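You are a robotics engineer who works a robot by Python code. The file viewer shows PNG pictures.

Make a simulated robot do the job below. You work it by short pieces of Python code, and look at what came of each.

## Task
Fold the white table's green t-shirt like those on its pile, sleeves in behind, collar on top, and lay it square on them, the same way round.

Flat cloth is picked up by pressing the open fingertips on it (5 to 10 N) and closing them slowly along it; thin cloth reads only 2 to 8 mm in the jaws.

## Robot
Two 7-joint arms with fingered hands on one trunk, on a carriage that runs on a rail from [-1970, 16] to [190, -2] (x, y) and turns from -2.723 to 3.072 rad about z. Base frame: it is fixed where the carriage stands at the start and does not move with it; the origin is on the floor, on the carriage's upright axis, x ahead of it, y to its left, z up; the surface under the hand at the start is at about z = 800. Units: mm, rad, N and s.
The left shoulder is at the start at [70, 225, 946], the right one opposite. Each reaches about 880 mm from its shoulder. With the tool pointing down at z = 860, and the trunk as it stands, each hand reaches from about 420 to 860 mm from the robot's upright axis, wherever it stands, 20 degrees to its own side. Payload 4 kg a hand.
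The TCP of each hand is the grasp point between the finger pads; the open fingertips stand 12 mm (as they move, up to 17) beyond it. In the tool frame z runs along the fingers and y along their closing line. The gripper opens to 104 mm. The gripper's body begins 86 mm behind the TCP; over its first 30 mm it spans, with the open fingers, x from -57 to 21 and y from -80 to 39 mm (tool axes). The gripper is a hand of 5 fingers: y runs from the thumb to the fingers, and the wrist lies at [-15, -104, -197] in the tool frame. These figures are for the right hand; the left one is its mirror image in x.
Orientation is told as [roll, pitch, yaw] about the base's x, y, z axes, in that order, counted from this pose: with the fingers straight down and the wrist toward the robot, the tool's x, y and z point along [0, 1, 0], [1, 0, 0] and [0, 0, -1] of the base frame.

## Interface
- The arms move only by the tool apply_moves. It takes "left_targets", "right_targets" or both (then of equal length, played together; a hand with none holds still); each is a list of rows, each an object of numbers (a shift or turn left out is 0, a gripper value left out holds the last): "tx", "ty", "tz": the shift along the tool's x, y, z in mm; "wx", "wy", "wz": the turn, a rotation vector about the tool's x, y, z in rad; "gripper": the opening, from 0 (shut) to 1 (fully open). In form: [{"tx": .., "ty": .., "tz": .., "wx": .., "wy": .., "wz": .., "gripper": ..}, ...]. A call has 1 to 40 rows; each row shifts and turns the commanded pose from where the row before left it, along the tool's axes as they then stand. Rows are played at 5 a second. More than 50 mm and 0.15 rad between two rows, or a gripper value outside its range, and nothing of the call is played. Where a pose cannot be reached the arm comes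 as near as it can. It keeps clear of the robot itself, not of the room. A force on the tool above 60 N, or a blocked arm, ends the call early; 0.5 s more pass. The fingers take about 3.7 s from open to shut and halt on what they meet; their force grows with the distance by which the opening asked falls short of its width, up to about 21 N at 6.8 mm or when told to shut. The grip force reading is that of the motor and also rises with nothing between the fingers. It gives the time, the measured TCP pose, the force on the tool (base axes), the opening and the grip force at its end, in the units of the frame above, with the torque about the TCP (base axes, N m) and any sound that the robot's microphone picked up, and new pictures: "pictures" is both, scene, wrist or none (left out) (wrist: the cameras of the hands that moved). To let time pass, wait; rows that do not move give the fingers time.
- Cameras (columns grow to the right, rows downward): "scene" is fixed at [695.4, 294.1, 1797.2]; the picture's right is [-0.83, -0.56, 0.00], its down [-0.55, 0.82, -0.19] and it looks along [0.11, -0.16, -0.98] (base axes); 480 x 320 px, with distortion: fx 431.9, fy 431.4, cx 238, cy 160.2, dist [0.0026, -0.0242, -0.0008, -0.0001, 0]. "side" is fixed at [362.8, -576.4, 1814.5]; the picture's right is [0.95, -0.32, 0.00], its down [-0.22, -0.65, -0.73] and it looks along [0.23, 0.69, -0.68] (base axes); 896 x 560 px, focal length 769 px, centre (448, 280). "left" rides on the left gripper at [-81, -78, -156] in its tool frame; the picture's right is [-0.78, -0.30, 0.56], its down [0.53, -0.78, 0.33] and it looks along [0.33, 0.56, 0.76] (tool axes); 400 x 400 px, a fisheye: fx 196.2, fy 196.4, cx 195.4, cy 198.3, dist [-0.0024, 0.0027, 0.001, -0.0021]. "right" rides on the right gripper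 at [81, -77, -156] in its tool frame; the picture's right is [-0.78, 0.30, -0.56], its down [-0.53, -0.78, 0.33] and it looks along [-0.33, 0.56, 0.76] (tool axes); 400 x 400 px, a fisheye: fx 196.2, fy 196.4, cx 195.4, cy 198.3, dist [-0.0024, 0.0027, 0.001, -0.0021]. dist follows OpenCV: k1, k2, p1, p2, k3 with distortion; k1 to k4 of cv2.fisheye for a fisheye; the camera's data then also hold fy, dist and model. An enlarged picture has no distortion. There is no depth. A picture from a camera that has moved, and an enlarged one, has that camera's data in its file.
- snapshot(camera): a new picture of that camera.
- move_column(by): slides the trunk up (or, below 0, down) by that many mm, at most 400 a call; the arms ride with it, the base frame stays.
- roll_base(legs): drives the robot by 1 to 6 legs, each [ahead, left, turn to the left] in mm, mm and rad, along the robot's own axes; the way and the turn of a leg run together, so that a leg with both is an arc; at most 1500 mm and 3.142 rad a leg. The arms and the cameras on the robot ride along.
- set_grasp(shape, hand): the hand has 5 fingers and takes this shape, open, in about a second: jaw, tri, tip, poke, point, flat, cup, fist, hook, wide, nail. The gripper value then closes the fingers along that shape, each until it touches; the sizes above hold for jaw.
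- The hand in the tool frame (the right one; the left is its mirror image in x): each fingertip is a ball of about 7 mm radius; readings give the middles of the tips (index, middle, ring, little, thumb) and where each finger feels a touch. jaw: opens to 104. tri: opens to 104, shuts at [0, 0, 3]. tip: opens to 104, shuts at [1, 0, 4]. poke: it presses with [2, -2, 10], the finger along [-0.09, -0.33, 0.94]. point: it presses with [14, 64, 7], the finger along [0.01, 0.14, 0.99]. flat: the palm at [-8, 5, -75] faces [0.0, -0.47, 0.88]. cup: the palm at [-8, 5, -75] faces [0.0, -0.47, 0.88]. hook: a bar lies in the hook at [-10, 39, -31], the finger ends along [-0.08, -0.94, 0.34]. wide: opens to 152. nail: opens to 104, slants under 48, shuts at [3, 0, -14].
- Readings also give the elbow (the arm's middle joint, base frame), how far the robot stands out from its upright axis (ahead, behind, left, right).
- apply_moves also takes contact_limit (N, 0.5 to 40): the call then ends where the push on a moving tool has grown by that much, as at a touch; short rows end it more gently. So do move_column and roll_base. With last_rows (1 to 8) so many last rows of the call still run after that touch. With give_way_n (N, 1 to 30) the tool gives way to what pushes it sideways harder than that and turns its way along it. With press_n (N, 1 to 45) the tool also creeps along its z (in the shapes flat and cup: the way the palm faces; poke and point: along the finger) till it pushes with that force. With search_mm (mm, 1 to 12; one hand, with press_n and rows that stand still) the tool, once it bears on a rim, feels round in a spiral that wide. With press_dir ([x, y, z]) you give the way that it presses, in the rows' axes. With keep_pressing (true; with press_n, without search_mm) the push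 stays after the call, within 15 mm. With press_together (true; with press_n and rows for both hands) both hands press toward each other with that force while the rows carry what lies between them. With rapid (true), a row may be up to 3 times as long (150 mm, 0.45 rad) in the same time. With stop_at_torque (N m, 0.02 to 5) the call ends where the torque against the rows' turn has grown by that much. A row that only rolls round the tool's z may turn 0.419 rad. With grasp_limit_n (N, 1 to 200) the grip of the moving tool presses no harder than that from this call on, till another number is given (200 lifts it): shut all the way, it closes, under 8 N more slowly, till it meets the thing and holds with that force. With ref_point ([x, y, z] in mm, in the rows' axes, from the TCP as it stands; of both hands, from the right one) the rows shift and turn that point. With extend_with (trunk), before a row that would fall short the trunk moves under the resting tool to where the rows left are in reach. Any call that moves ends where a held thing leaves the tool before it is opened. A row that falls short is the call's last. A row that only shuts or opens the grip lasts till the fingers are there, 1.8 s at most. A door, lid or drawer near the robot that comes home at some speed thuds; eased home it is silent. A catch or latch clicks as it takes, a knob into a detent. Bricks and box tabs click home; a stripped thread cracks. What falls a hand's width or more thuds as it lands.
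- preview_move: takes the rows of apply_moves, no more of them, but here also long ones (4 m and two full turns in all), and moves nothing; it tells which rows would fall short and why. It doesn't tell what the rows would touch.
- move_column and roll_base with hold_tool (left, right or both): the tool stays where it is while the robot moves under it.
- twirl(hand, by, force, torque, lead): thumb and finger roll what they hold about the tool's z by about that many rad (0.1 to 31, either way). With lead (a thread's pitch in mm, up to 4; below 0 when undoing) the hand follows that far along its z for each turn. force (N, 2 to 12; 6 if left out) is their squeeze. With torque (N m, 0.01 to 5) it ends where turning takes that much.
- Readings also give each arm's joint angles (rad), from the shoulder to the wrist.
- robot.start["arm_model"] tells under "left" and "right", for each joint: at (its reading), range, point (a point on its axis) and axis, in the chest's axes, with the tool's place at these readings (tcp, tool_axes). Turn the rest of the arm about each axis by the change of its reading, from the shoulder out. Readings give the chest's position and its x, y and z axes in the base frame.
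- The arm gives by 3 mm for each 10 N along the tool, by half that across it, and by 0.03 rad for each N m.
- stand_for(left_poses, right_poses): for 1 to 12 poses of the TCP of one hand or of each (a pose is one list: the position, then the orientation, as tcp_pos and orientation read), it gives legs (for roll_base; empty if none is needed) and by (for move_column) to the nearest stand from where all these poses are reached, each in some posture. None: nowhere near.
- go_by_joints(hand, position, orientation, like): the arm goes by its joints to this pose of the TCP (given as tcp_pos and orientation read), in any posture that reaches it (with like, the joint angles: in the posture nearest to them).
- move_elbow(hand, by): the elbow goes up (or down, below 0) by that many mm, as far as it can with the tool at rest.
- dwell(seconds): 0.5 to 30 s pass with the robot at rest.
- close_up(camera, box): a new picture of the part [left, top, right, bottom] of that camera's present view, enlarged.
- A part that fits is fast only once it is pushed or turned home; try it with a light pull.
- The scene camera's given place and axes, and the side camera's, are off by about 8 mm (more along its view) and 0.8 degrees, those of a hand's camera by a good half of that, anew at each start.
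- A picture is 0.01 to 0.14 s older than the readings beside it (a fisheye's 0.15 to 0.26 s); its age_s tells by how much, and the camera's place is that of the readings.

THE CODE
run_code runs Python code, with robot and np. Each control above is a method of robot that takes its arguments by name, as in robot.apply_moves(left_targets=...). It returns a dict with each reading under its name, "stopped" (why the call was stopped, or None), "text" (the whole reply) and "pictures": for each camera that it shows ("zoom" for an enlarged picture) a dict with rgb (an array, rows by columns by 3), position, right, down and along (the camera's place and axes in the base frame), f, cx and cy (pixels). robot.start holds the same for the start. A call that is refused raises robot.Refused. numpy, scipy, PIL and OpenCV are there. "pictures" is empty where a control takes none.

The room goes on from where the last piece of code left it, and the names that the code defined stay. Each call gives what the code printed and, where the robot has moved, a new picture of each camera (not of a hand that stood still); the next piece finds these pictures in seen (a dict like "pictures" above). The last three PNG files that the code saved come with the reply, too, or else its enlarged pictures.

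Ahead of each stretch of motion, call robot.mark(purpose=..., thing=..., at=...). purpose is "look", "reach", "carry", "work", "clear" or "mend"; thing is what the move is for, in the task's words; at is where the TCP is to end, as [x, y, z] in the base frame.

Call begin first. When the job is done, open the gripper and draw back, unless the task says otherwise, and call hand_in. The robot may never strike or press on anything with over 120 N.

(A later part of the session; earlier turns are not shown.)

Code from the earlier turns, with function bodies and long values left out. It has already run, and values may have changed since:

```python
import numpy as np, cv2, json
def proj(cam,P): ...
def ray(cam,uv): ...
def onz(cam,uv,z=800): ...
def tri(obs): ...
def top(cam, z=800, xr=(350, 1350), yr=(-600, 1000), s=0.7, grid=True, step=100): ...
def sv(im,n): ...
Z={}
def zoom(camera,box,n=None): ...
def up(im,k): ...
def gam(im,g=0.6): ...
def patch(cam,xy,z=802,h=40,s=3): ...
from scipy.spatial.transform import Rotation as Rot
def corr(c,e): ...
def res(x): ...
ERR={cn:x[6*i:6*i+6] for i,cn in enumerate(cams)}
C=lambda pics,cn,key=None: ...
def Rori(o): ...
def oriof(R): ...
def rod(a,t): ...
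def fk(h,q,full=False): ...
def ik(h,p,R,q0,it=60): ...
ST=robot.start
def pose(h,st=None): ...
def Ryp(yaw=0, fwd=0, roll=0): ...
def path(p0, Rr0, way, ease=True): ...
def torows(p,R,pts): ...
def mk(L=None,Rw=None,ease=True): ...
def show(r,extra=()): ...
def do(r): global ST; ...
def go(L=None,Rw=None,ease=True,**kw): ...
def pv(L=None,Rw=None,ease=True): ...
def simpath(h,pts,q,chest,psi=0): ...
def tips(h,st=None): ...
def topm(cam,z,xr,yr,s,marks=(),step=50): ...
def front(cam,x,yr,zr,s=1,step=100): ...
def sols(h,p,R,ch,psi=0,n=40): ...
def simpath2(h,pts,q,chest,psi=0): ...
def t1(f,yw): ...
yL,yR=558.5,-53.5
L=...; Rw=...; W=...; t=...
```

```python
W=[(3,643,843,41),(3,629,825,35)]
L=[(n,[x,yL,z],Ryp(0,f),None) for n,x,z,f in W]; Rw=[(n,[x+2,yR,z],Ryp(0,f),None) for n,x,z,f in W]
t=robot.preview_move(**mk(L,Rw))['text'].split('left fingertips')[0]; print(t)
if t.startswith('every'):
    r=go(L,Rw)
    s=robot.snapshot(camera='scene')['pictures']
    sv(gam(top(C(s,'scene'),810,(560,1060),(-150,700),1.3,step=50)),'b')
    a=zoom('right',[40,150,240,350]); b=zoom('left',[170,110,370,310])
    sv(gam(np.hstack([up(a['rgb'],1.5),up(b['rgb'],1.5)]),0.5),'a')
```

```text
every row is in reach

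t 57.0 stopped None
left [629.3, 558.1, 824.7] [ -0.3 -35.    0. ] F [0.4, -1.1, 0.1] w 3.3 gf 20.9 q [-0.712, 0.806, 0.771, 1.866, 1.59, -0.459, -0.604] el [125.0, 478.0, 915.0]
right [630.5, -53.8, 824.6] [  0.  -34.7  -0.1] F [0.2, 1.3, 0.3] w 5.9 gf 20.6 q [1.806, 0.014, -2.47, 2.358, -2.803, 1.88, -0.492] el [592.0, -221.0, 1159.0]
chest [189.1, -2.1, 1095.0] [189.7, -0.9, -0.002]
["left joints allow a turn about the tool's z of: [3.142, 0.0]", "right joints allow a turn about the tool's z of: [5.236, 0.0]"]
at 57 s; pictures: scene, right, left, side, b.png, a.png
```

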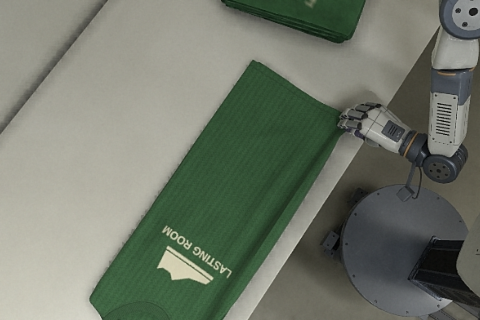

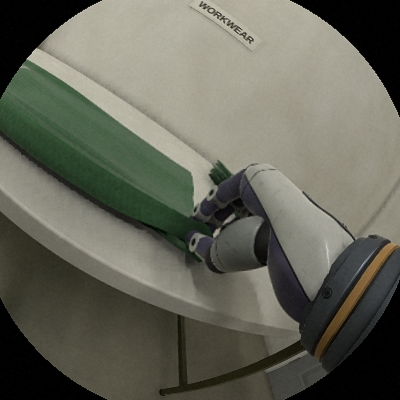

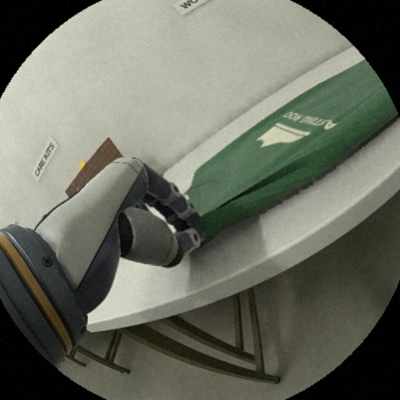

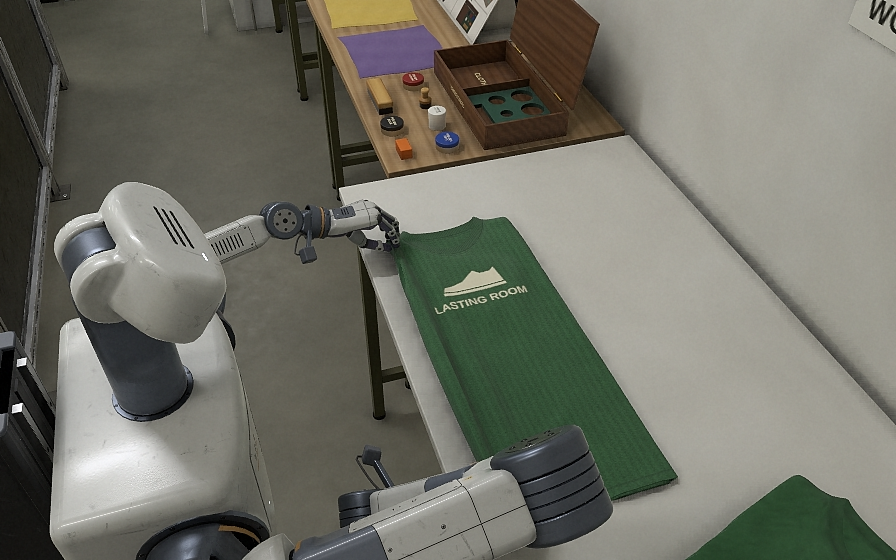

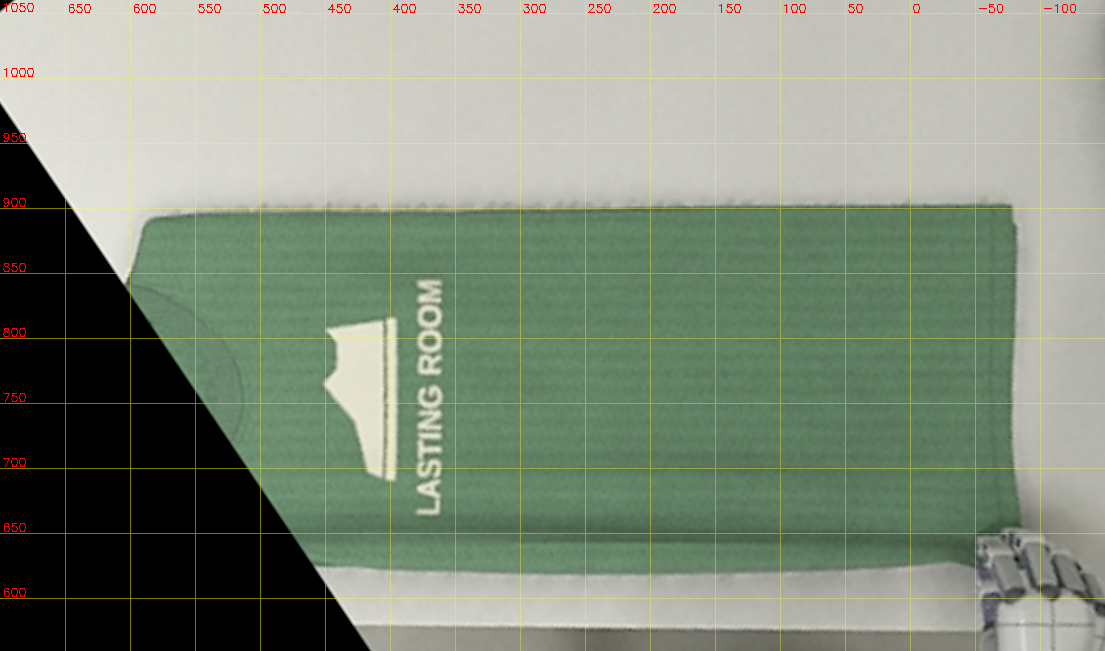

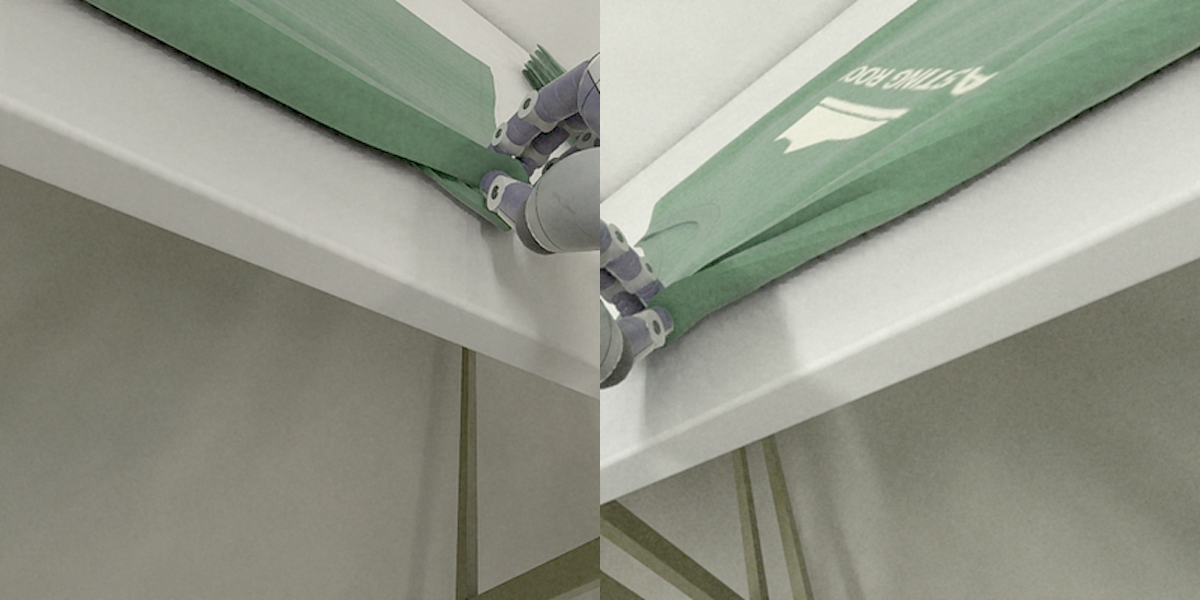

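```python
robot.mark(purpose='clear',thing='green t-shirt',at=[612,-60,890])
def rel(x0,y,sg):
    return [(2,[x0-1,y,826],Ryp(0,34),0.15),(3,[x0-3,y,828],Ryp(0,32),0.3),(3,[x0-8,y,830],Ryp(0,29),0.42),(3,[x0-20,y+sg*4,842],Ryp(0,24),0.5),(3,[x0-16,y+sg*6,890],Ryp(0,16),0.5)]
L=rel(629,yL,1); Rw=rel(631,yR,-1)
t=robot.preview_move(**mk(L,Rw,False))['text'].split('left fingertips')[0]; print(t)
if t.startswith('every'):
    r=go(L,Rw,False)
    s=robot.snapshot(camera='scene')['pictures']
    sv(gam(top(C(s,'scene'),810,(560,1060),(-150,700),1.3,step=50)),'b')
    a=zoom('right',[0,120,260,380]); b=zoom('left',[140,90,400,350])
    sv(gam(np.hstack([up(a['rgb'],1.5),up(b['rgb'],1.5)]),0.5),'a')
    sd=corr(zoom('side',[370,190,610,340]),ERR['side']); sv(gam(sd['rgb']),'c')
```

```text
every row is in reach

t 60.4 stopped None
left [612.2, 564.1, 890.5] [ -0.1 -15.9   0.3] F [0.0, -0.3, 0.0] w 50.2 gf 0.1 q [-0.829, 1.03, 1.042, 1.927, 1.393, -0.897, -0.138] el [150.0, 523.0, 980.0]
right [614.9, -60.0, 889.9] [ -0.1 -16.2   0.1] F [-0.1, -0.3, 0.1] w 50.2 gf 0.1 q [2.049, 0.314, -2.169, 2.466, -2.412, 1.504, -0.827] el [554.0, -318.0, 1237.0]
chest [189.0, -2.2, 1095.6] [189.7, -0.9, -0.002]
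["left joints allow a turn about the tool's z of: [2.967, -2.793]", "right joints allow a turn about the tool's z of: [4.712, -1.396]"]
at 60 s; pictures: scene, right, left, side, b.png, a.png, c.png
```

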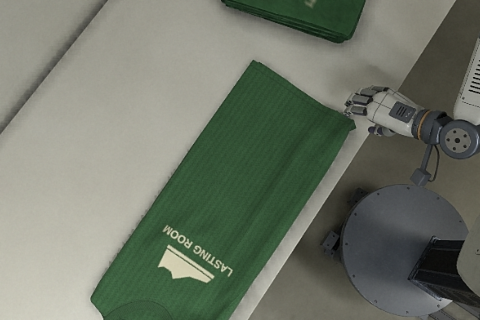

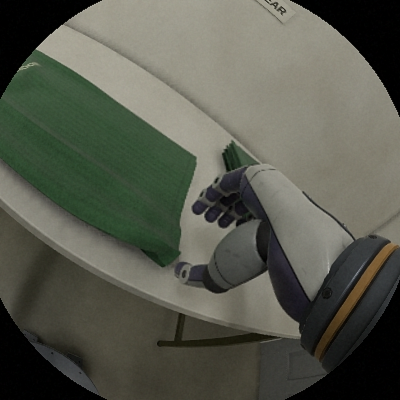

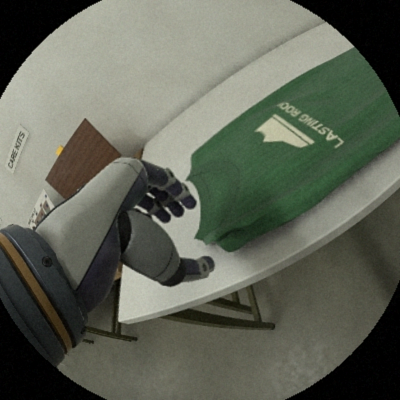

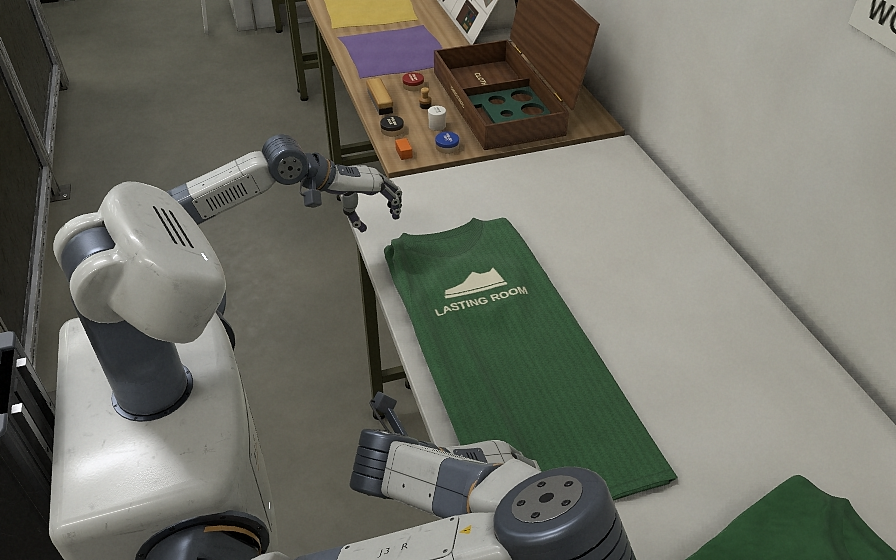

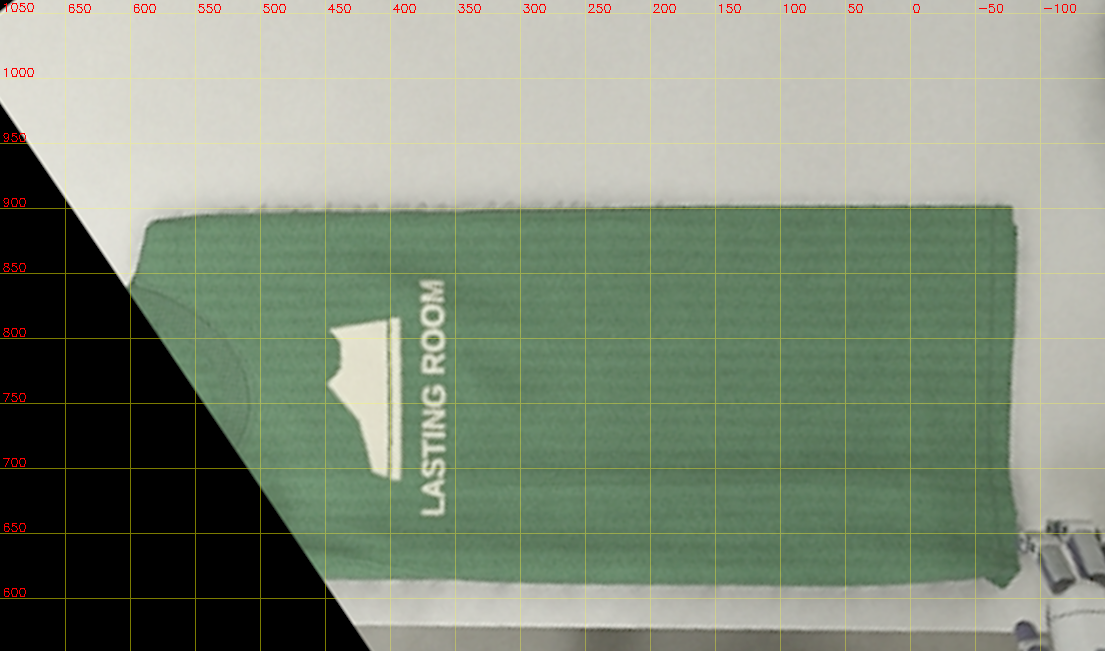

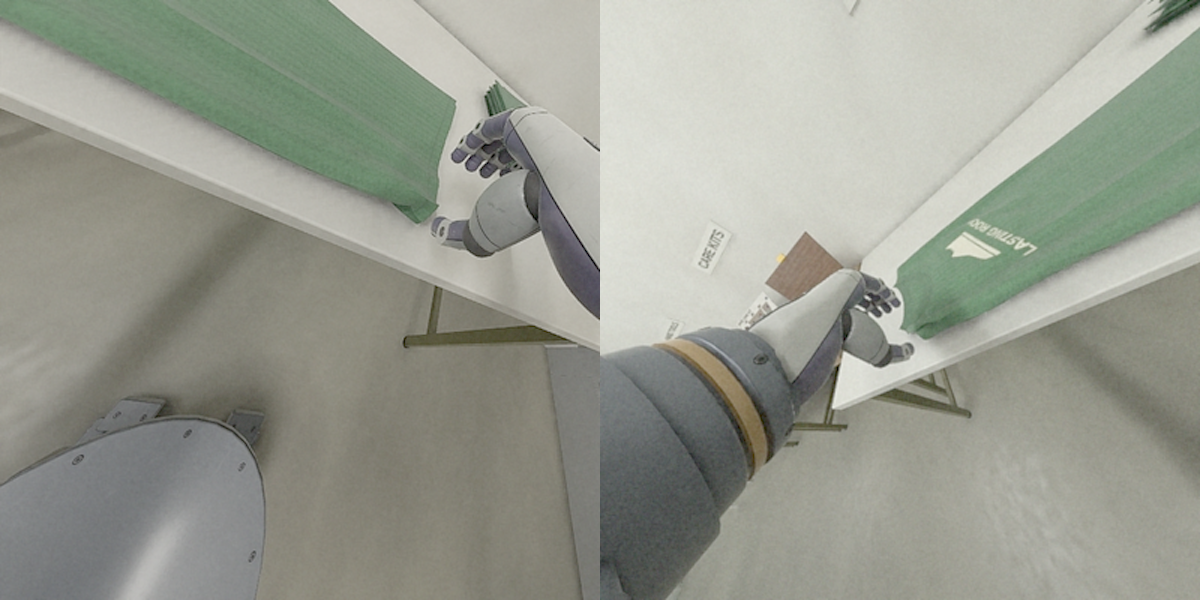

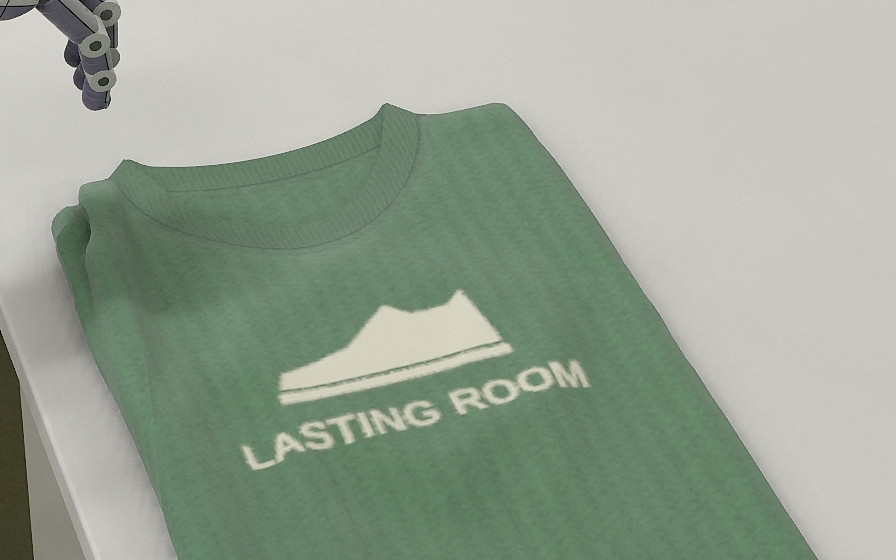

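```python
P9=dict(seen)
sv(gam(np.hstack([top(Z['rp8'],850,(700,1200),(-550,-100),1.5,step=50),top(Z['rp4'],850,(700,1200),(-550,-100),1.5,step=50)])),'a')
sv(gam(top(C(P9,'side'),810,(560,1060),(-150,700),1.3,step=50)),'b')
th=np.radians(14.5); dv=np.array([np.cos(th),np.sin(th),0]); nv=np.array([-np.sin(th),np.cos(th),0]); F0=np.array([770,-365,0.])
AX=np.array([189.7,-0.9,0])
def pp(s,side,z,half=114.5): return F0+s*dv+side*half*nv+[0,0,z]
def rotz(p,deg): return AX+Rot.from_euler('z',deg,degrees=True).apply(np.array(p,float)-AX)
for psi in (25,35,45,55):
  for h,xg in (('left',641),('right',870)):
    p,R=pose(h)
    if h=='right': p=rotz(p,psi); R=Rot.from_euler('z',psi,degrees=True).as_matrix()@R
    way=[(6,p,R,None),(12,[xg,255,900],Ryp(90),None),(4,[xg,255,815],Ryp(90),None),(12,[xg,255,1200],Ryp(90,25),None)]
    o=simpath2(h,path(p,R,way,False),ST[h+'_joint angles'],[189.7,-0.9,1096],psi)
    print(psi,h,'err',max(a[0] for a in o[5:]).round(3),'marg',min(a[3] for a in o[8:]).round(2),o[21][1].round(2),o[21][2].round(),o[-1][1].round(2),o[-1][2].round())
```

```text
25 left err 1.04 marg 0.03 [-1.12  2.54  0.99  2.11  1.36 -1.37  2.57] [ 322.  508. 1212.] [-0.76  2.54  1.43  1.99  1.42 -1.98  2.1 ] [ 266.  479. 1305.]
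25 right err 1.057 marg 0.03 [ 1.73  0.6  -1.96  1.35 -1.82  0.53 -2.97] [ 685. -212. 1135.] [ 1.41  0.79 -0.83  1.36 -1.64  1.   -2.97] [ 671. -281. 1070.]
35 left err 0.799 marg 0.03 [-1.12  2.54  1.05  2.16  1.29 -1.27  2.48] [ 232.  523. 1212.] [-0.8   2.54  1.51  2.2   1.37 -1.98  2.22] [ 189.  489. 1297.]
35 right err 0.913 marg 0.03 [ 1.86  0.83 -2.14  1.48 -1.78  0.5  -2.97] [ 706. -206. 1155.] [ 1.18  0.95 -0.53  1.47 -1.65  1.12 -2.97] [ 693. -255. 1035.]
45 left err 0.98 marg 0.03 [-1.12  2.54  1.08  2.33  1.08 -1.17  2.59] [ 141.  522. 1213.] [-0.84  2.54  1.59  2.29  1.37 -1.98  2.22] [ 107.  485. 1291.]
45 right err 0.732 marg 0.03 [ 1.79  0.98 -2.14  1.6  -1.79  0.51 -2.97] [ 733. -162. 1129.] [ 1.08  1.12 -0.37  1.56 -1.62  1.18 -2.97] [ 715. -223. 1039.]
55 left err 1.197 marg 0.03 [-1.12  2.54  1.12  2.38  1.02 -1.07  2.51] [  51.  505. 1214.] [-1.12  2.54  2.04  2.1   1.21 -1.98  1.78] [  46.  499. 1230.]
55 right err 0.725 marg 0.03 [ 2.06  1.1  -2.54  1.7  -1.68  0.37 -2.97] [ 746. -117. 1160.] [ 0.95  0.76  0.3   1.5  -1.92  1.83 -2.97] [729. -39. 970.]
at 60 s; pictures: a.png, b.png
```

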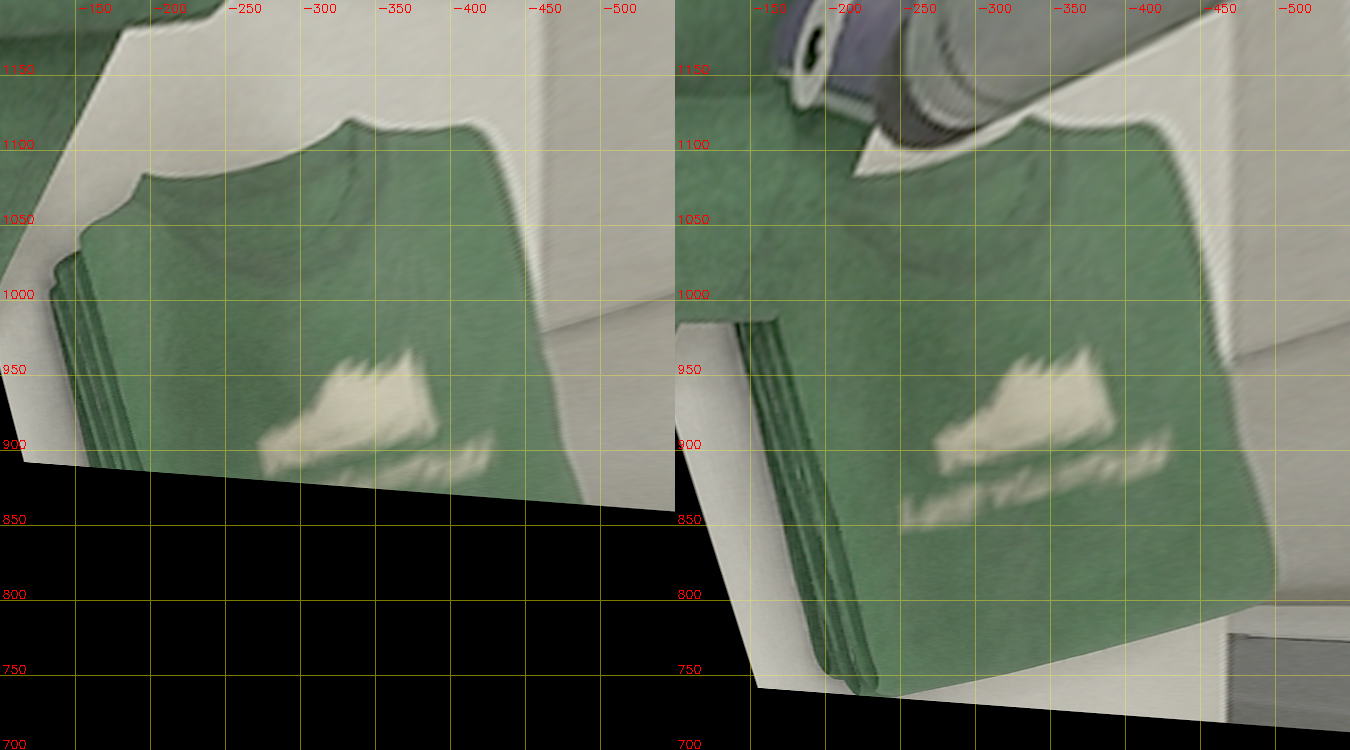

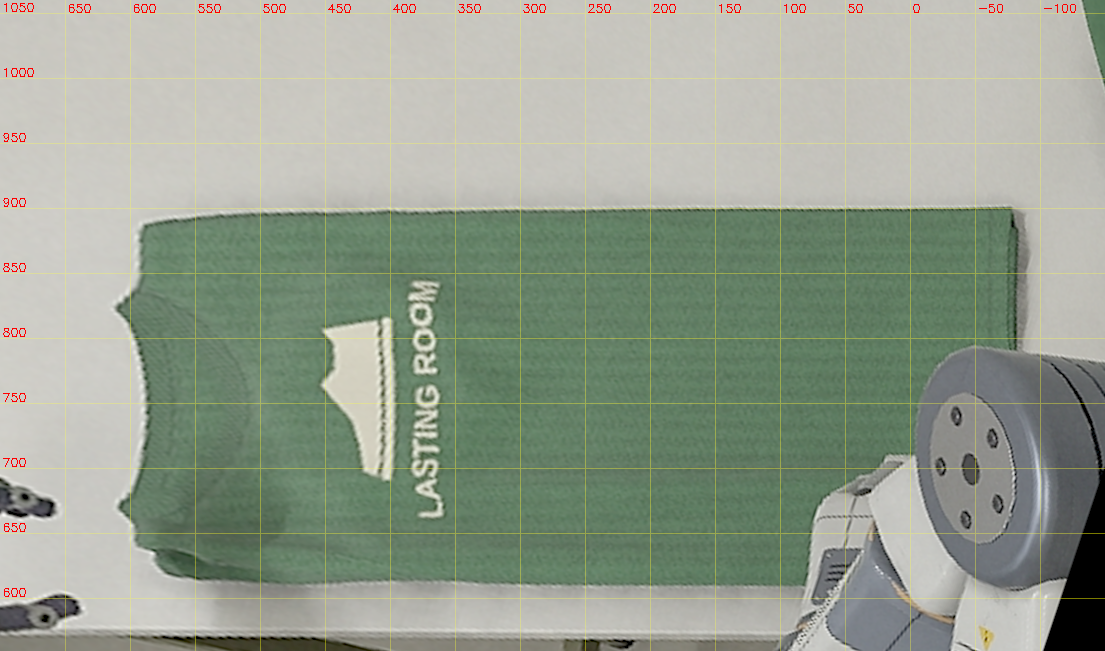

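```python
import time
t0=time.time()
for psi in (35,50,65):
  for h,xg in (('left',641),('right',870)):
    S=sols(h,[xg,255,815],Ryp(90),np.array([189.7,-0.9,1096]),psi,n=40)
    fam={}
    for m,q,el in S: fam.setdefault((q[5]>0,q[4]>0,q[6]>0,q[2]>0),(m,q,el))
    print(psi,h)
    for k,(m,q,el) in fam.items(): print('    ',round(m,2),q.round(2),el.round())
print('pile')
for nm,s_,z,f,yw in (('far',250,1225,55,5),('end',25,877,35,14.5)):
  for h,sd_ in (('left',1),('right',-1)):
    S=sols(h,pp(s_,sd_,z),Ryp(yw,f),np.array([189.7,-0.9,1150]),-7,n=40)
    fam={}
    for m,q,el in S: fam.setdefault((q[5]>0,q[4]>0,q[6]>0,q[2]>0),(m,q,el))
    print(nm,h)
    for k,(m,q,el) in fam.items(): print('    ',round(m,2),q.round(2),el.round())
print(time.time()-t0)
```

```text
35 left
     0.29 [ 1.7  -0.11 -1.98  1.45 -1.77  1.69 -0.62] [ 424.  369. 1133.]
     0.25 [ 1.65 -0.09 -1.91  1.45  1.31 -1.75  2.5 ] [ 422.  375. 1116.]
35 right
     0.98 [ 1.34  0.57 -1.39  1.03  1.75 -0.97 -0.64] [ 710. -117. 1033.]
     0.56 [ 1.01  0.37 -0.55  1.03 -2.04  1.35  2.44] [671. -77. 940.]
     0.25 [ 0.93  0.06  0.07  1.03 -2.61  1.6   2.21] [621.   0. 909.]
     0.14 [ 1.8  -0.25  2.43  1.03 -1.52 -1.11 -1.81] [ 603.  102. 1157.]
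     0.13 [ 1.79 -0.27  2.39  1.03  1.66  1.13  1.33] [ 600.  105. 1152.]
50 left
     0.03 [ 1.32 -0.37 -1.57  1.18  0.79 -1.95  2.14] [ 364.  336. 1019.]
     0.03 [ 1.32 -0.37 -1.57  1.18 -2.35  1.95 -1.  ] [ 364.  336. 1019.]
50 right
     1.11 [ 1.29  1.04 -1.39  1.34  1.76 -0.89 -0.53] [ 741. -134. 1046.]
     0.42 [ 1.44  1.04 -1.63  1.34 -1.27  0.81  2.59] [ 744. -132. 1071.]
     0.4 [ 0.69  0.47  0.04  1.34  0.85 -1.61 -0.73] [660. -33. 876.]
     0.18 [ 1.06 -0.16  1.04  1.34 -0.29 -1.83 -1.48] [572. 162. 941.]
     0.05 [ 0.79  0.12  0.5   1.34 -2.81  1.82  2.09] [608.  68. 873.]
65 left
65 right
     0.98 [ 0.43  1.41 -0.52  1.53  1.73 -0.89 -0.52] [ 744. -136. 1045.]
     0.74 [ 0.2   1.06  0.1   1.53  1.36 -1.27 -0.53] [ 715. -111.  939.]
     0.51 [1.79 0.12 2.06 1.53 1.9  1.4  0.97] [ 615.  242. 1159.]
     0.49 [ 1.72  0.08  1.98  1.53 -1.16 -1.47 -2.14] [ 607.  251. 1137.]
     0.47 [-0.66  2.1  -0.11  1.53 -0.06  0.42  1.82] [ 741.  -49. 1218.]
     0.46 [-0.69  1.83  0.21  1.53 -0.83  0.55  2.37] [ 751. -104. 1155.]
     0.36 [-0.69  2.21 -0.21  1.53  0.31  0.43  1.54] [ 733.  -21. 1237.]
     0.25 [-0.73  2.31 -0.3   1.53 -2.51 -0.49 -1.83] [ 723.   10. 1251.]
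pile
far left
     0.15 [ 1.73 -0.25 -1.47  0.68  0.08 -1.16  1.42] [ 592.   72. 1202.]
     0.13 [ 1.87 -0.26 -1.84  0.68 -2.73  1.12 -1.57] [ 582.   69. 1239.]
     0.11 [ 1.59 -0.29 -1.09  0.68 -0.27 -1.14  1.25] [ 590.   60. 1164.]
     0.06 [ 1.51 -0.34 -0.86  0.68  2.66  1.11 -1.99] [ 584.   48. 1144.]
far right
     0.65 [ 1.58  0.52 -1.07  0.68  1.55 -0.3  -0.36] [ 515. -422. 1161.]
     0.64 [ 1.83  0.54 -1.85  0.68 -0.2   0.1   2.03] [ 503. -426. 1222.]
     0.64 [ 1.85  0.54 -1.92  0.68  0.04  0.1   1.84] [ 502. -425. 1227.]
     0.57 [ 1.41  0.17  0.2   0.68  0.69 -0.67 -0.74] [ 555. -334. 1114.]
     0.32 [ 1.95  0.49 -2.25  0.68 -2.13 -0.16 -1.99] [ 502. -413. 1251.]
     0.18 [1.98 0.   2.39 0.68 2.45 0.67 1.35] [ 545. -285. 1272.]
end left
end right
     1.11 [ 0.99  1.15 -1.27  1.4  -0.5   0.14  1.84] [ 327. -550. 1069.]
     0.87 [ 0.43  0.47  0.21  1.4   1.15 -0.93 -0.8 ] [ 355. -407.  885.]
     0.74 [ 0.79  1.11 -0.98  1.4   2.13 -0.2  -0.89] [ 320. -543. 1042.]
     0.42 [ 1.48  1.14 -1.97  1.4  -2.13 -0.2  -2.59] [ 351. -551. 1127.]
     0.25 [ 1.43 -0.15  1.9   1.4  -0.24 -1.54 -1.95] [ 568. -243. 1096.]
     0.15 [1.76 0.07 2.42 1.4  2.46 1.36 0.81] [ 560. -312. 1198.]
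4.300683975219727
at 60 s; pictures: none, as the robot has not moved
```

```python
qL=[1.73,-0.25,-1.47,0.68,0.08,-1.16,1.42]; qR=[1.58,0.52,-1.07,0.68,1.55,-0.3,-0.36]
def wd(h,p,R,psi,zc):
    Rc=Rot.from_euler('z',psi,degrees=True).as_matrix(); sg=1 if h=='left' else -1
    return np.linalg.norm(p+R@np.array([15*sg,-104.4,-197.2])-(AX+[0,0,zc]+Rc@[70,225*sg,0]))
for psi in (-8,-12,-16,-20):
  for ywl,ywr in ((14.5,14.5),(0,5),(-10,-5)):
    out=[]
    for h,sd_,yw in (('left',1,ywl),('right',-1,ywr)):
        ss=[s_ for s_ in range(100,350,2) if wd(h,pp(s_,sd_,1230),Ryp(yw,48),psi,1200)<=640]
        out.append(max(ss))
    res_=[]
    for h,sd_,yw,q in (('left',1,ywl,qL),('right',-1,ywr,qR)):
        sm=min(out); p=pp(sm,sd_,1230); R=Ryp(yw,48)
        way=[(4,p,R,None),(8,pp(50,sd_,1230),R,None),(8,p,R,None),(8,pp(150,sd_,1000),R,None),(6,pp(25,sd_,877),Ryp((yw+14.5)/2,35),None)]
        o=simpath2(h,path(p,R,way,False),q,[189.7,-0.9,1200],psi)
        res_.append((max(a[0] for a in o[3:]).round(3),min(a[3] for a in o[3:]).round(2),o[-1][1].round(2)))
    print(psi,ywl,ywr,out,res_)
```

```text
-8 14.5 14.5 [212, 222] [(np.float64(0.013), np.float64(0.03), array([ 1.  , -0.37, -1.57,  0.95, -0.22, -1.69,  1.76])), (np.float64(0.001), np.float64(0.69), array([ 0.45,  0.78, -0.33,  1.29,  1.64, -0.49, -0.86]))]
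-8 0 5 [280, 248] [(np.float64(0.001), np.float64(0.1), array([ 0.96, -0.3 , -1.53,  1.07, -0.3 , -1.61,  1.68])), (np.float64(0.001), np.float64(0.6), array([ 1.03,  1.08, -1.46,  1.35,  1.24,  0.1 ,  0.15]))]
-8 -10 -5 [306, 264] [(np.float64(0.001), np.float64(0.16), array([ 0.91, -0.24, -1.47,  1.16, -0.38, -1.54,  1.6 ])), (np.float64(0.001), np.float64(0.61), array([ 0.68,  1.02, -0.95,  1.41,  0.5 , -0.11,  0.7 ]))]
-12 14.5 14.5 [244, 204] [(np.float64(0.001), np.float64(0.1), array([ 0.98, -0.3 , -1.51,  1.01, -0.27, -1.74,  1.74])), (np.float64(0.001), np.float64(0.6), array([ 0.55,  0.7 , -0.4 ,  1.23,  1.61, -0.52, -0.88]))]
-12 0 5 [306, 230] [(np.float64(0.001), np.float64(0.18), array([ 0.89, -0.22, -1.41,  1.15, -0.41, -1.64,  1.61])), (np.float64(0.001), np.float64(0.6), array([ 0.69,  0.87, -0.82,  1.29,  1.67, -0.22, -0.63]))]
-12 -10 -5 [330, 246] [(np.float64(0.001), np.float64(0.23), array([ 0.85, -0.17, -1.36,  1.23, -0.47, -1.57,  1.54])), (np.float64(0.001), np.float64(0.61), array([ 0.82,  0.94, -1.09,  1.35,  0.56, -0.1 ,  0.65]))]
-16 14.5 14.5 [274, 184] [(np.float64(0.001), np.float64(0.09), array([ 0.87, -0.22, -1.33,  1.1 , -0.47, -1.76,  1.63])), (np.float64(0.001), np.float64(0.61), array([ 0.64,  0.61, -0.47,  1.16,  1.6 , -0.54, -0.92]))]
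-16 0 5 [332, 212] [(np.float64(0.001), np.float64(0.17), array([ 0.81, -0.15, -1.29,  1.23, -0.53, -1.66,  1.54])), (np.float64(0.001), np.float64(0.6), array([ 0.71,  0.73, -0.75,  1.23,  1.59, -0.31, -0.67]))]
-16 -10 -5 [348, 228] [(np.float64(0.0), np.float64(0.3), array([ 0.78, -0.1 , -1.26,  1.31, -0.55, -1.58,  1.48])), (np.float64(0.0), np.float64(0.61), array([ 0.93,  0.84, -1.22,  1.29,  0.62, -0.08,  0.61]))]
-20 14.5 14.5 [302, 166] [(np.float64(0.001), np.float64(0.12), array([ 0.92, -0.12, -1.39,  1.18, -0.36, -1.83,  1.69])), (np.float64(0.0), np.float64(0.6), array([ 0.72,  0.51, -0.52,  1.08,  1.6 , -0.56, -0.96]))]
-20 0 5 [348, 192] [(np.float64(0.001), np.float64(0.13), array([ 0.75, -0.09, -1.18,  1.3 , -0.61, -1.67,  1.48])), (np.float64(0.001), np.float64(0.61), array([ 0.76,  0.61, -0.74,  1.15,  1.57, -0.37, -0.73]))]
-20 -10 -5 [348, 210] [(np.float64(0.001), np.float64(0.25), array([ 0.71, -0.05, -1.16,  1.38, -0.62, -1.59,  1.43])), (np.float64(0.001), np.float64(0.61), array([ 1.03,  0.75, -1.34,  1.21,  0.66, -0.06,  0.6 ]))]
at 60 s; pictures: none, as the robot has not moved
```

```python
PSG,PSP=33,-9
chs=np.array([189.7,-0.9,1196]); LIKE={}
for h,xg,sd_,q0,yw in (('left',641,1,[1.65,-0.09,-1.91,1.45,1.31,-1.75,2.5],2),('right',870,-1,[1.34,0.57,-1.39,1.03,1.75,-0.97,-0.64],5)):
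    p=np.array([xg,255,960.]); R=Ryp(90)
    way=[(8,p,R,None),(4,[xg,255,815],R,None),(10,[xg,255,1170],Ryp(90,25),None),(10,rotz(pp(60,sd_,1250),PSG-PSP),Ryp(yw+PSG-PSP,45),None)]
    o=simpath2(h,path(p,R,way,False),q0,chs,PSG); LIKE[h]=o[7][1]
    print(h,max(a[0] for a in o[3:]).round(3),min(a[3] for a in o[3:]).round(2))
    for i in (7,11,21,31): print('    ',o[i][3].round(2),o[i][1].round(2),o[i][2].round())
    q1=np.array(ST[h+'_joint angles']); Rc=Rot.from_euler('z',PSG,degrees=True).as_matrix()
    sg=1 if h=='right' else -1
    for u in np.linspace(0,1,9):
        pq,Rq,ax,pt=fk(h,q1+(LIKE[h]-q1)*u,True)
        print('      lin',(Rc@pq+chs).round(),'cam',(Rc@(pq+Rq@[81*sg,-77,-156])+chs).round(),'el',(Rc@pt[3]+chs).round())
```

```text
left 0.001 0.1
     0.32 [ 1.86 -0.08 -2.01  1.51  1.52 -1.66  2.52] [ 424.  365. 1283.]
     0.32 [ 1.44 -0.08 -1.98  1.36  1.13 -1.68  2.54] [ 430.  369. 1143.]
     0.1 [ 2.37 -0.3  -2.1   1.39  1.75 -1.88  2.28] [ 383.  252. 1418.]
     0.23 [ 2.06 -0.17 -1.76  1.34  0.68 -1.6   1.71] [ 416.  321. 1348.]
      lin [233. 705. 991.] cam [ 180.  573. 1120.] el [-131.  417. 1080.]
      lin [296. 640. 911.] cam [ 229.  577. 1080.] el [ -92.  409. 1009.]
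      lin [408. 545. 880.] cam [ 325.  567. 1051.] el [-19. 414. 952.]
      lin [523. 425. 902.] cam [ 453.  521. 1053.] el [ 78. 426. 925.]
      lin [599. 292. 948.] cam [ 578.  424. 1086.] el [185. 440. 938.]
      lin [622. 174. 976.] cam [ 660.  294. 1121.] el [285. 446. 991.]
      lin [615. 112. 963.] cam [ 694.  179. 1125.] el [ 364.  438. 1075.]
      lin [616. 141. 935.] cam [ 706.  136. 1104.] el [ 411.  411. 1178.]
      lin [641. 255. 960.] cam [ 722.  178. 1116.] el [ 424.  365. 1283.]
right 0.001 0.76
     0.88 [ 1.33  0.5  -1.2   1.01  1.61 -1.12 -0.61] [ 703. -112. 1131.]
     0.76 [ 1.11  0.4  -1.14  0.8   1.57 -0.96 -0.83] [ 678.  -89. 1062.]
     0.86 [ 1.39  0.6  -0.83  1.17  1.72 -1.15 -0.57] [ 709. -147. 1157.]
     1.01 [ 1.27  0.98 -0.73  1.5   1.12 -0.71  0.18] [ 685. -275. 1150.]
      lin [578. 185. 991.] cam [ 435.  188. 1119.] el [ 668.  -65. 1337.]
      lin [509. 197. 948.] cam [ 467.  240. 1130.] el [ 680.  -65. 1311.]
      lin [430. 258. 987.] cam [ 518.  286. 1155.] el [ 689.  -68. 1285.]
      lin [ 425.  357. 1092.] cam [ 594.  314. 1173.] el [ 696.  -71. 1259.]
      lin [ 538.  441. 1198.] cam [ 678.  313. 1168.] el [ 701.  -77. 1232.]
      lin [ 723.  456. 1225.] cam [ 742.  286. 1138.] el [ 704.  -83. 1206.]
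      lin [ 878.  401. 1150.] cam [ 769.  249. 1105.] el [ 706.  -92. 1180.]
      lin [ 923.  318. 1032.] cam [ 774.  215. 1095.] el [ 705. -101. 1155.]
      lin [870. 255. 960.] cam [ 789.  178. 1116.] el [ 703. -112. 1131.]
at 60 s; pictures: none, as the robot has not moved
```

```python
robot.mark(purpose='reach',thing='green t-shirt, both edges at half length',at=[870,255,822])
r=do(robot.move_column(by=100))
r=do(robot.roll_base(legs=[[0,0,float(np.radians(PSG))]],hold_tool='left'))
```

```text
t 62.3 stopped None
left [612.8, 564.6, 989.4] [ -0.1 -15.9   0.3] F [0.4, -0.1, -0.2] w 50.2 gf 0.2 q [-0.836, 1.031, 1.042, 1.927, 1.393, -0.89, -0.14] el [150.0, 524.0, 1081.0]
right [615.6, -59.8, 989.6] [ -0.1 -16.3   0.1] F [0.1, -0.2, 0.2] w 50.2 gf 0.1 q [2.044, 0.314, -2.168, 2.466, -2.414, 1.508, -0.829] el [555.0, -318.0, 1336.0]
chest [189.3, -1.9, 1195.7] [189.7, -0.9, -0.002]
[]
t 67.4 stopped None
left [615.3, 562.5, 990.1] [  0.3 -15.8   0.1] F [0.2, 0.3, 0.0] w 50.2 gf 0.0 q [-1.147, 2.244, 0.813, 1.611, 1.836, -0.236, -0.005] el [166.0, 555.0, 1276.0]
right [578.2, 180.1, 990.1] [ -0.1 -16.3  32.8] F [0.1, -0.2, 0.1] w 50.2 gf 0.1 q [2.044, 0.312, -2.168, 2.466, -2.414, 1.51, -0.829] el [667.0, -70.0, 1336.0]
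chest [188.5, -1.5, 1196.4] [187.2, -3.2, 0.57]
[]
at 67 s; pictures: scene, right, left, side
```

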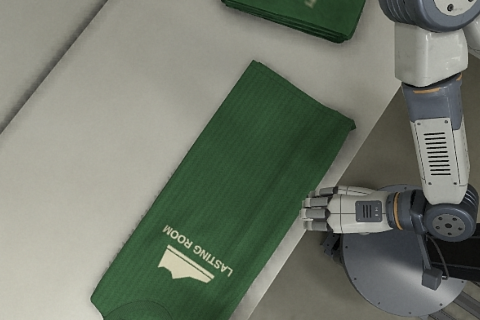

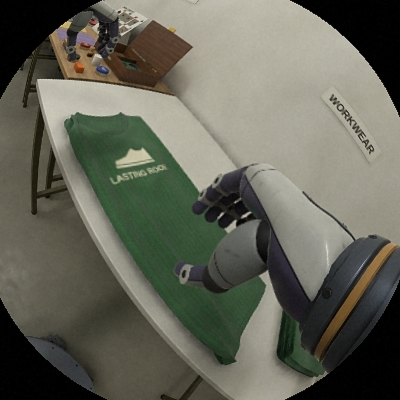

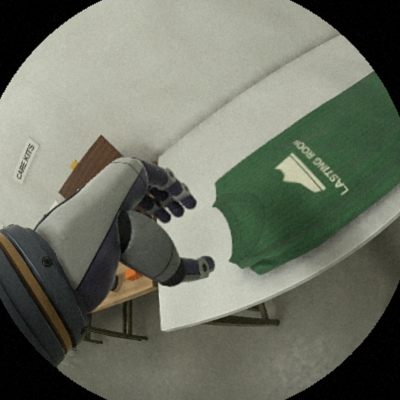

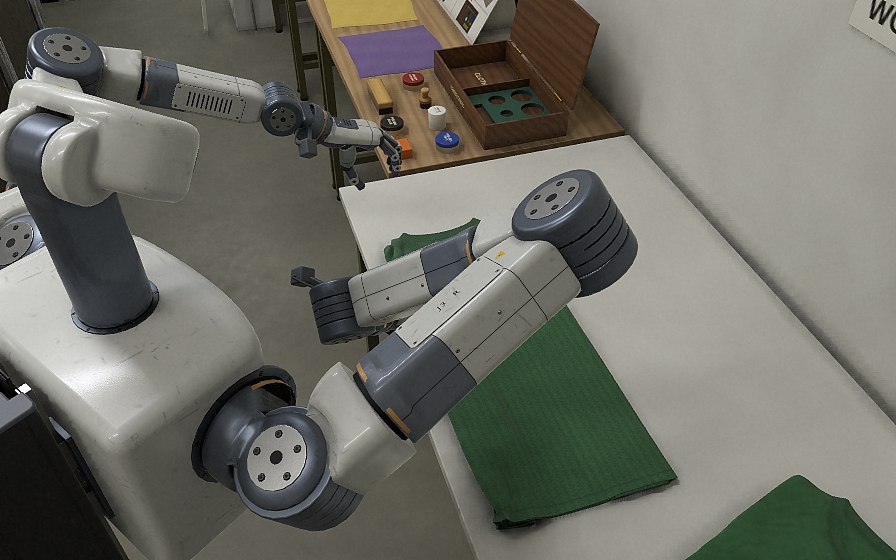

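```python
P10=dict(seen)
sv(gam(zoom('side',[480,430,690,560])['rgb'],0.5),'a')
zz=corr(zoom('right',[50,90,200,240]),ERR['right']); sv(gam(up(zz['rgb'],2),0.55),'b')
try:
    r=do(robot.go_by_joints(hand='right',position=[870,255,945],orientation=[0,0,float(np.pi/2)],like=[float(x) for x in LIKE['right']]))
except robot.Refused as e: print('refused',e)
```

```text
t 72.9 stopped None
left [615.5, 562.1, 990.0] [  0.3 -15.7   0.1] F [0.2, -0.1, 0.2] w 50.2 gf 0.1 q [-1.147, 2.244, 0.813, 1.613, 1.834, -0.236, -0.003] el [167.0, 555.0, 1276.0]
right [870.3, 255.0, 945.0] [ 0.1  0.  90.2] F [0.2, -0.1, 0.1] w 50.2 gf 0.0 q [1.295, 0.466, -1.15, 0.967, 1.573, -1.129, -0.644] el [697.0, -107.0, 1120.0]
chest [188.7, -1.6, 1196.7] [187.2, -3.2, 0.57]
[]
at 73 s; pictures: scene, right, side, a.png, b.png
```

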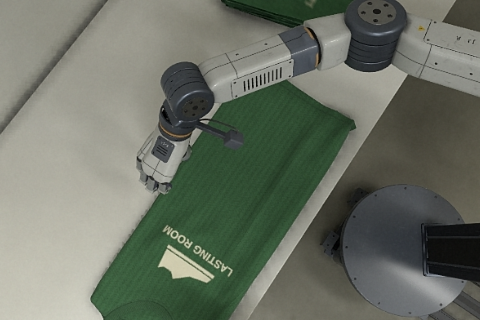

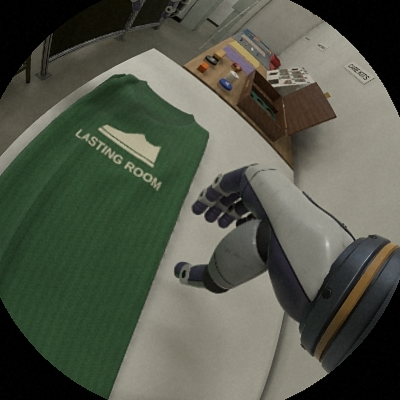

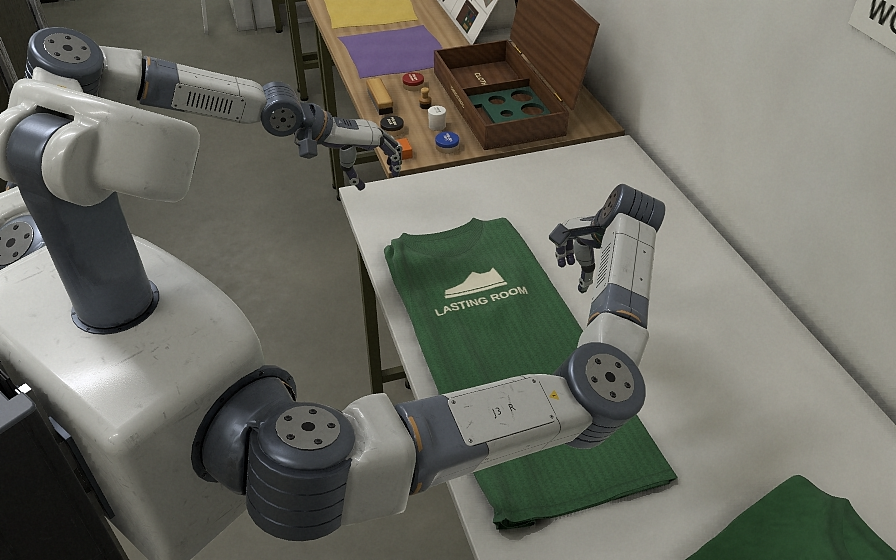

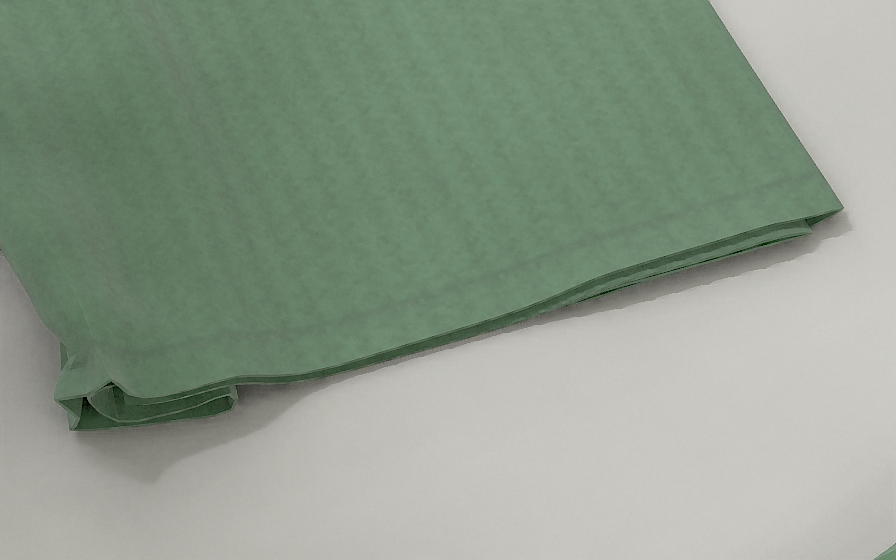

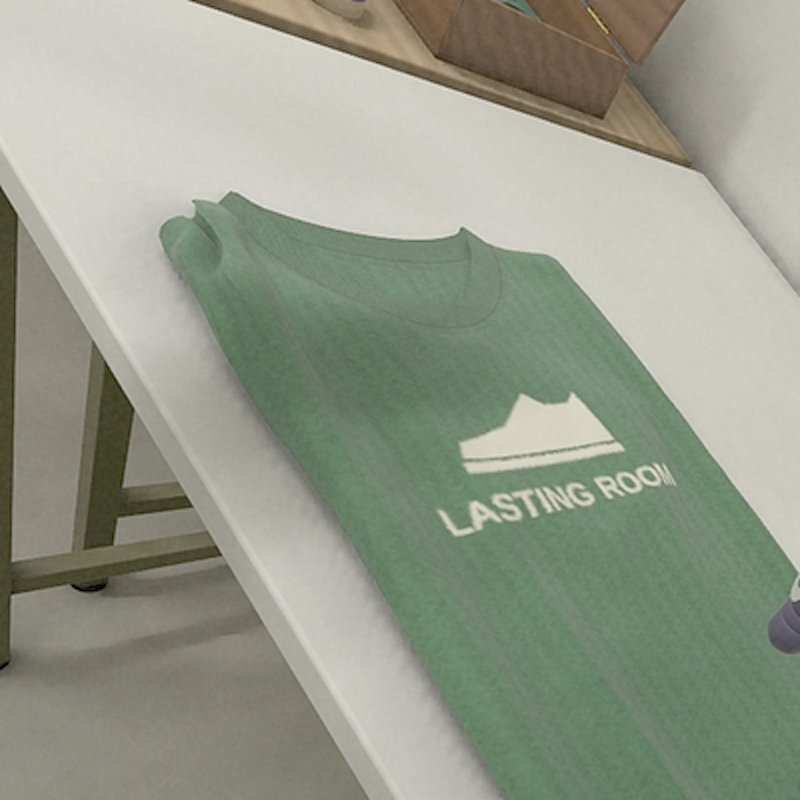

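```python
try:
    r=do(robot.go_by_joints(hand='left',position=[636,254,945],orientation=[0,0,float(np.pi/2)],like=[float(x) for x in LIKE['left']]))
except robot.Refused as e: print('refused',e)
```

```text
t 79.4 stopped None
left [636.1, 253.8, 944.8] [-0.2 -0.1 90. ] F [0.2, -0.1, -0.1] w 50.2 gf 0.1 q [1.689, -0.01, -1.857, 1.539, 1.328, -1.822, 2.525] el [425.1, 388.0, 1228.0]
right [870.4, 255.2, 945.3] [ 0.   0.  90.1] F [0.2, -0.2, -0.1] w 50.2 gf 0.0 q [1.299, 0.466, -1.147, 0.969, 1.569, -1.136, -0.641] el [697.0, -107.0, 1118.0]
chest [188.6, -1.5, 1193.5] [187.2, -3.2, 0.57]
[]
at 79 s; pictures: scene, left, side
```

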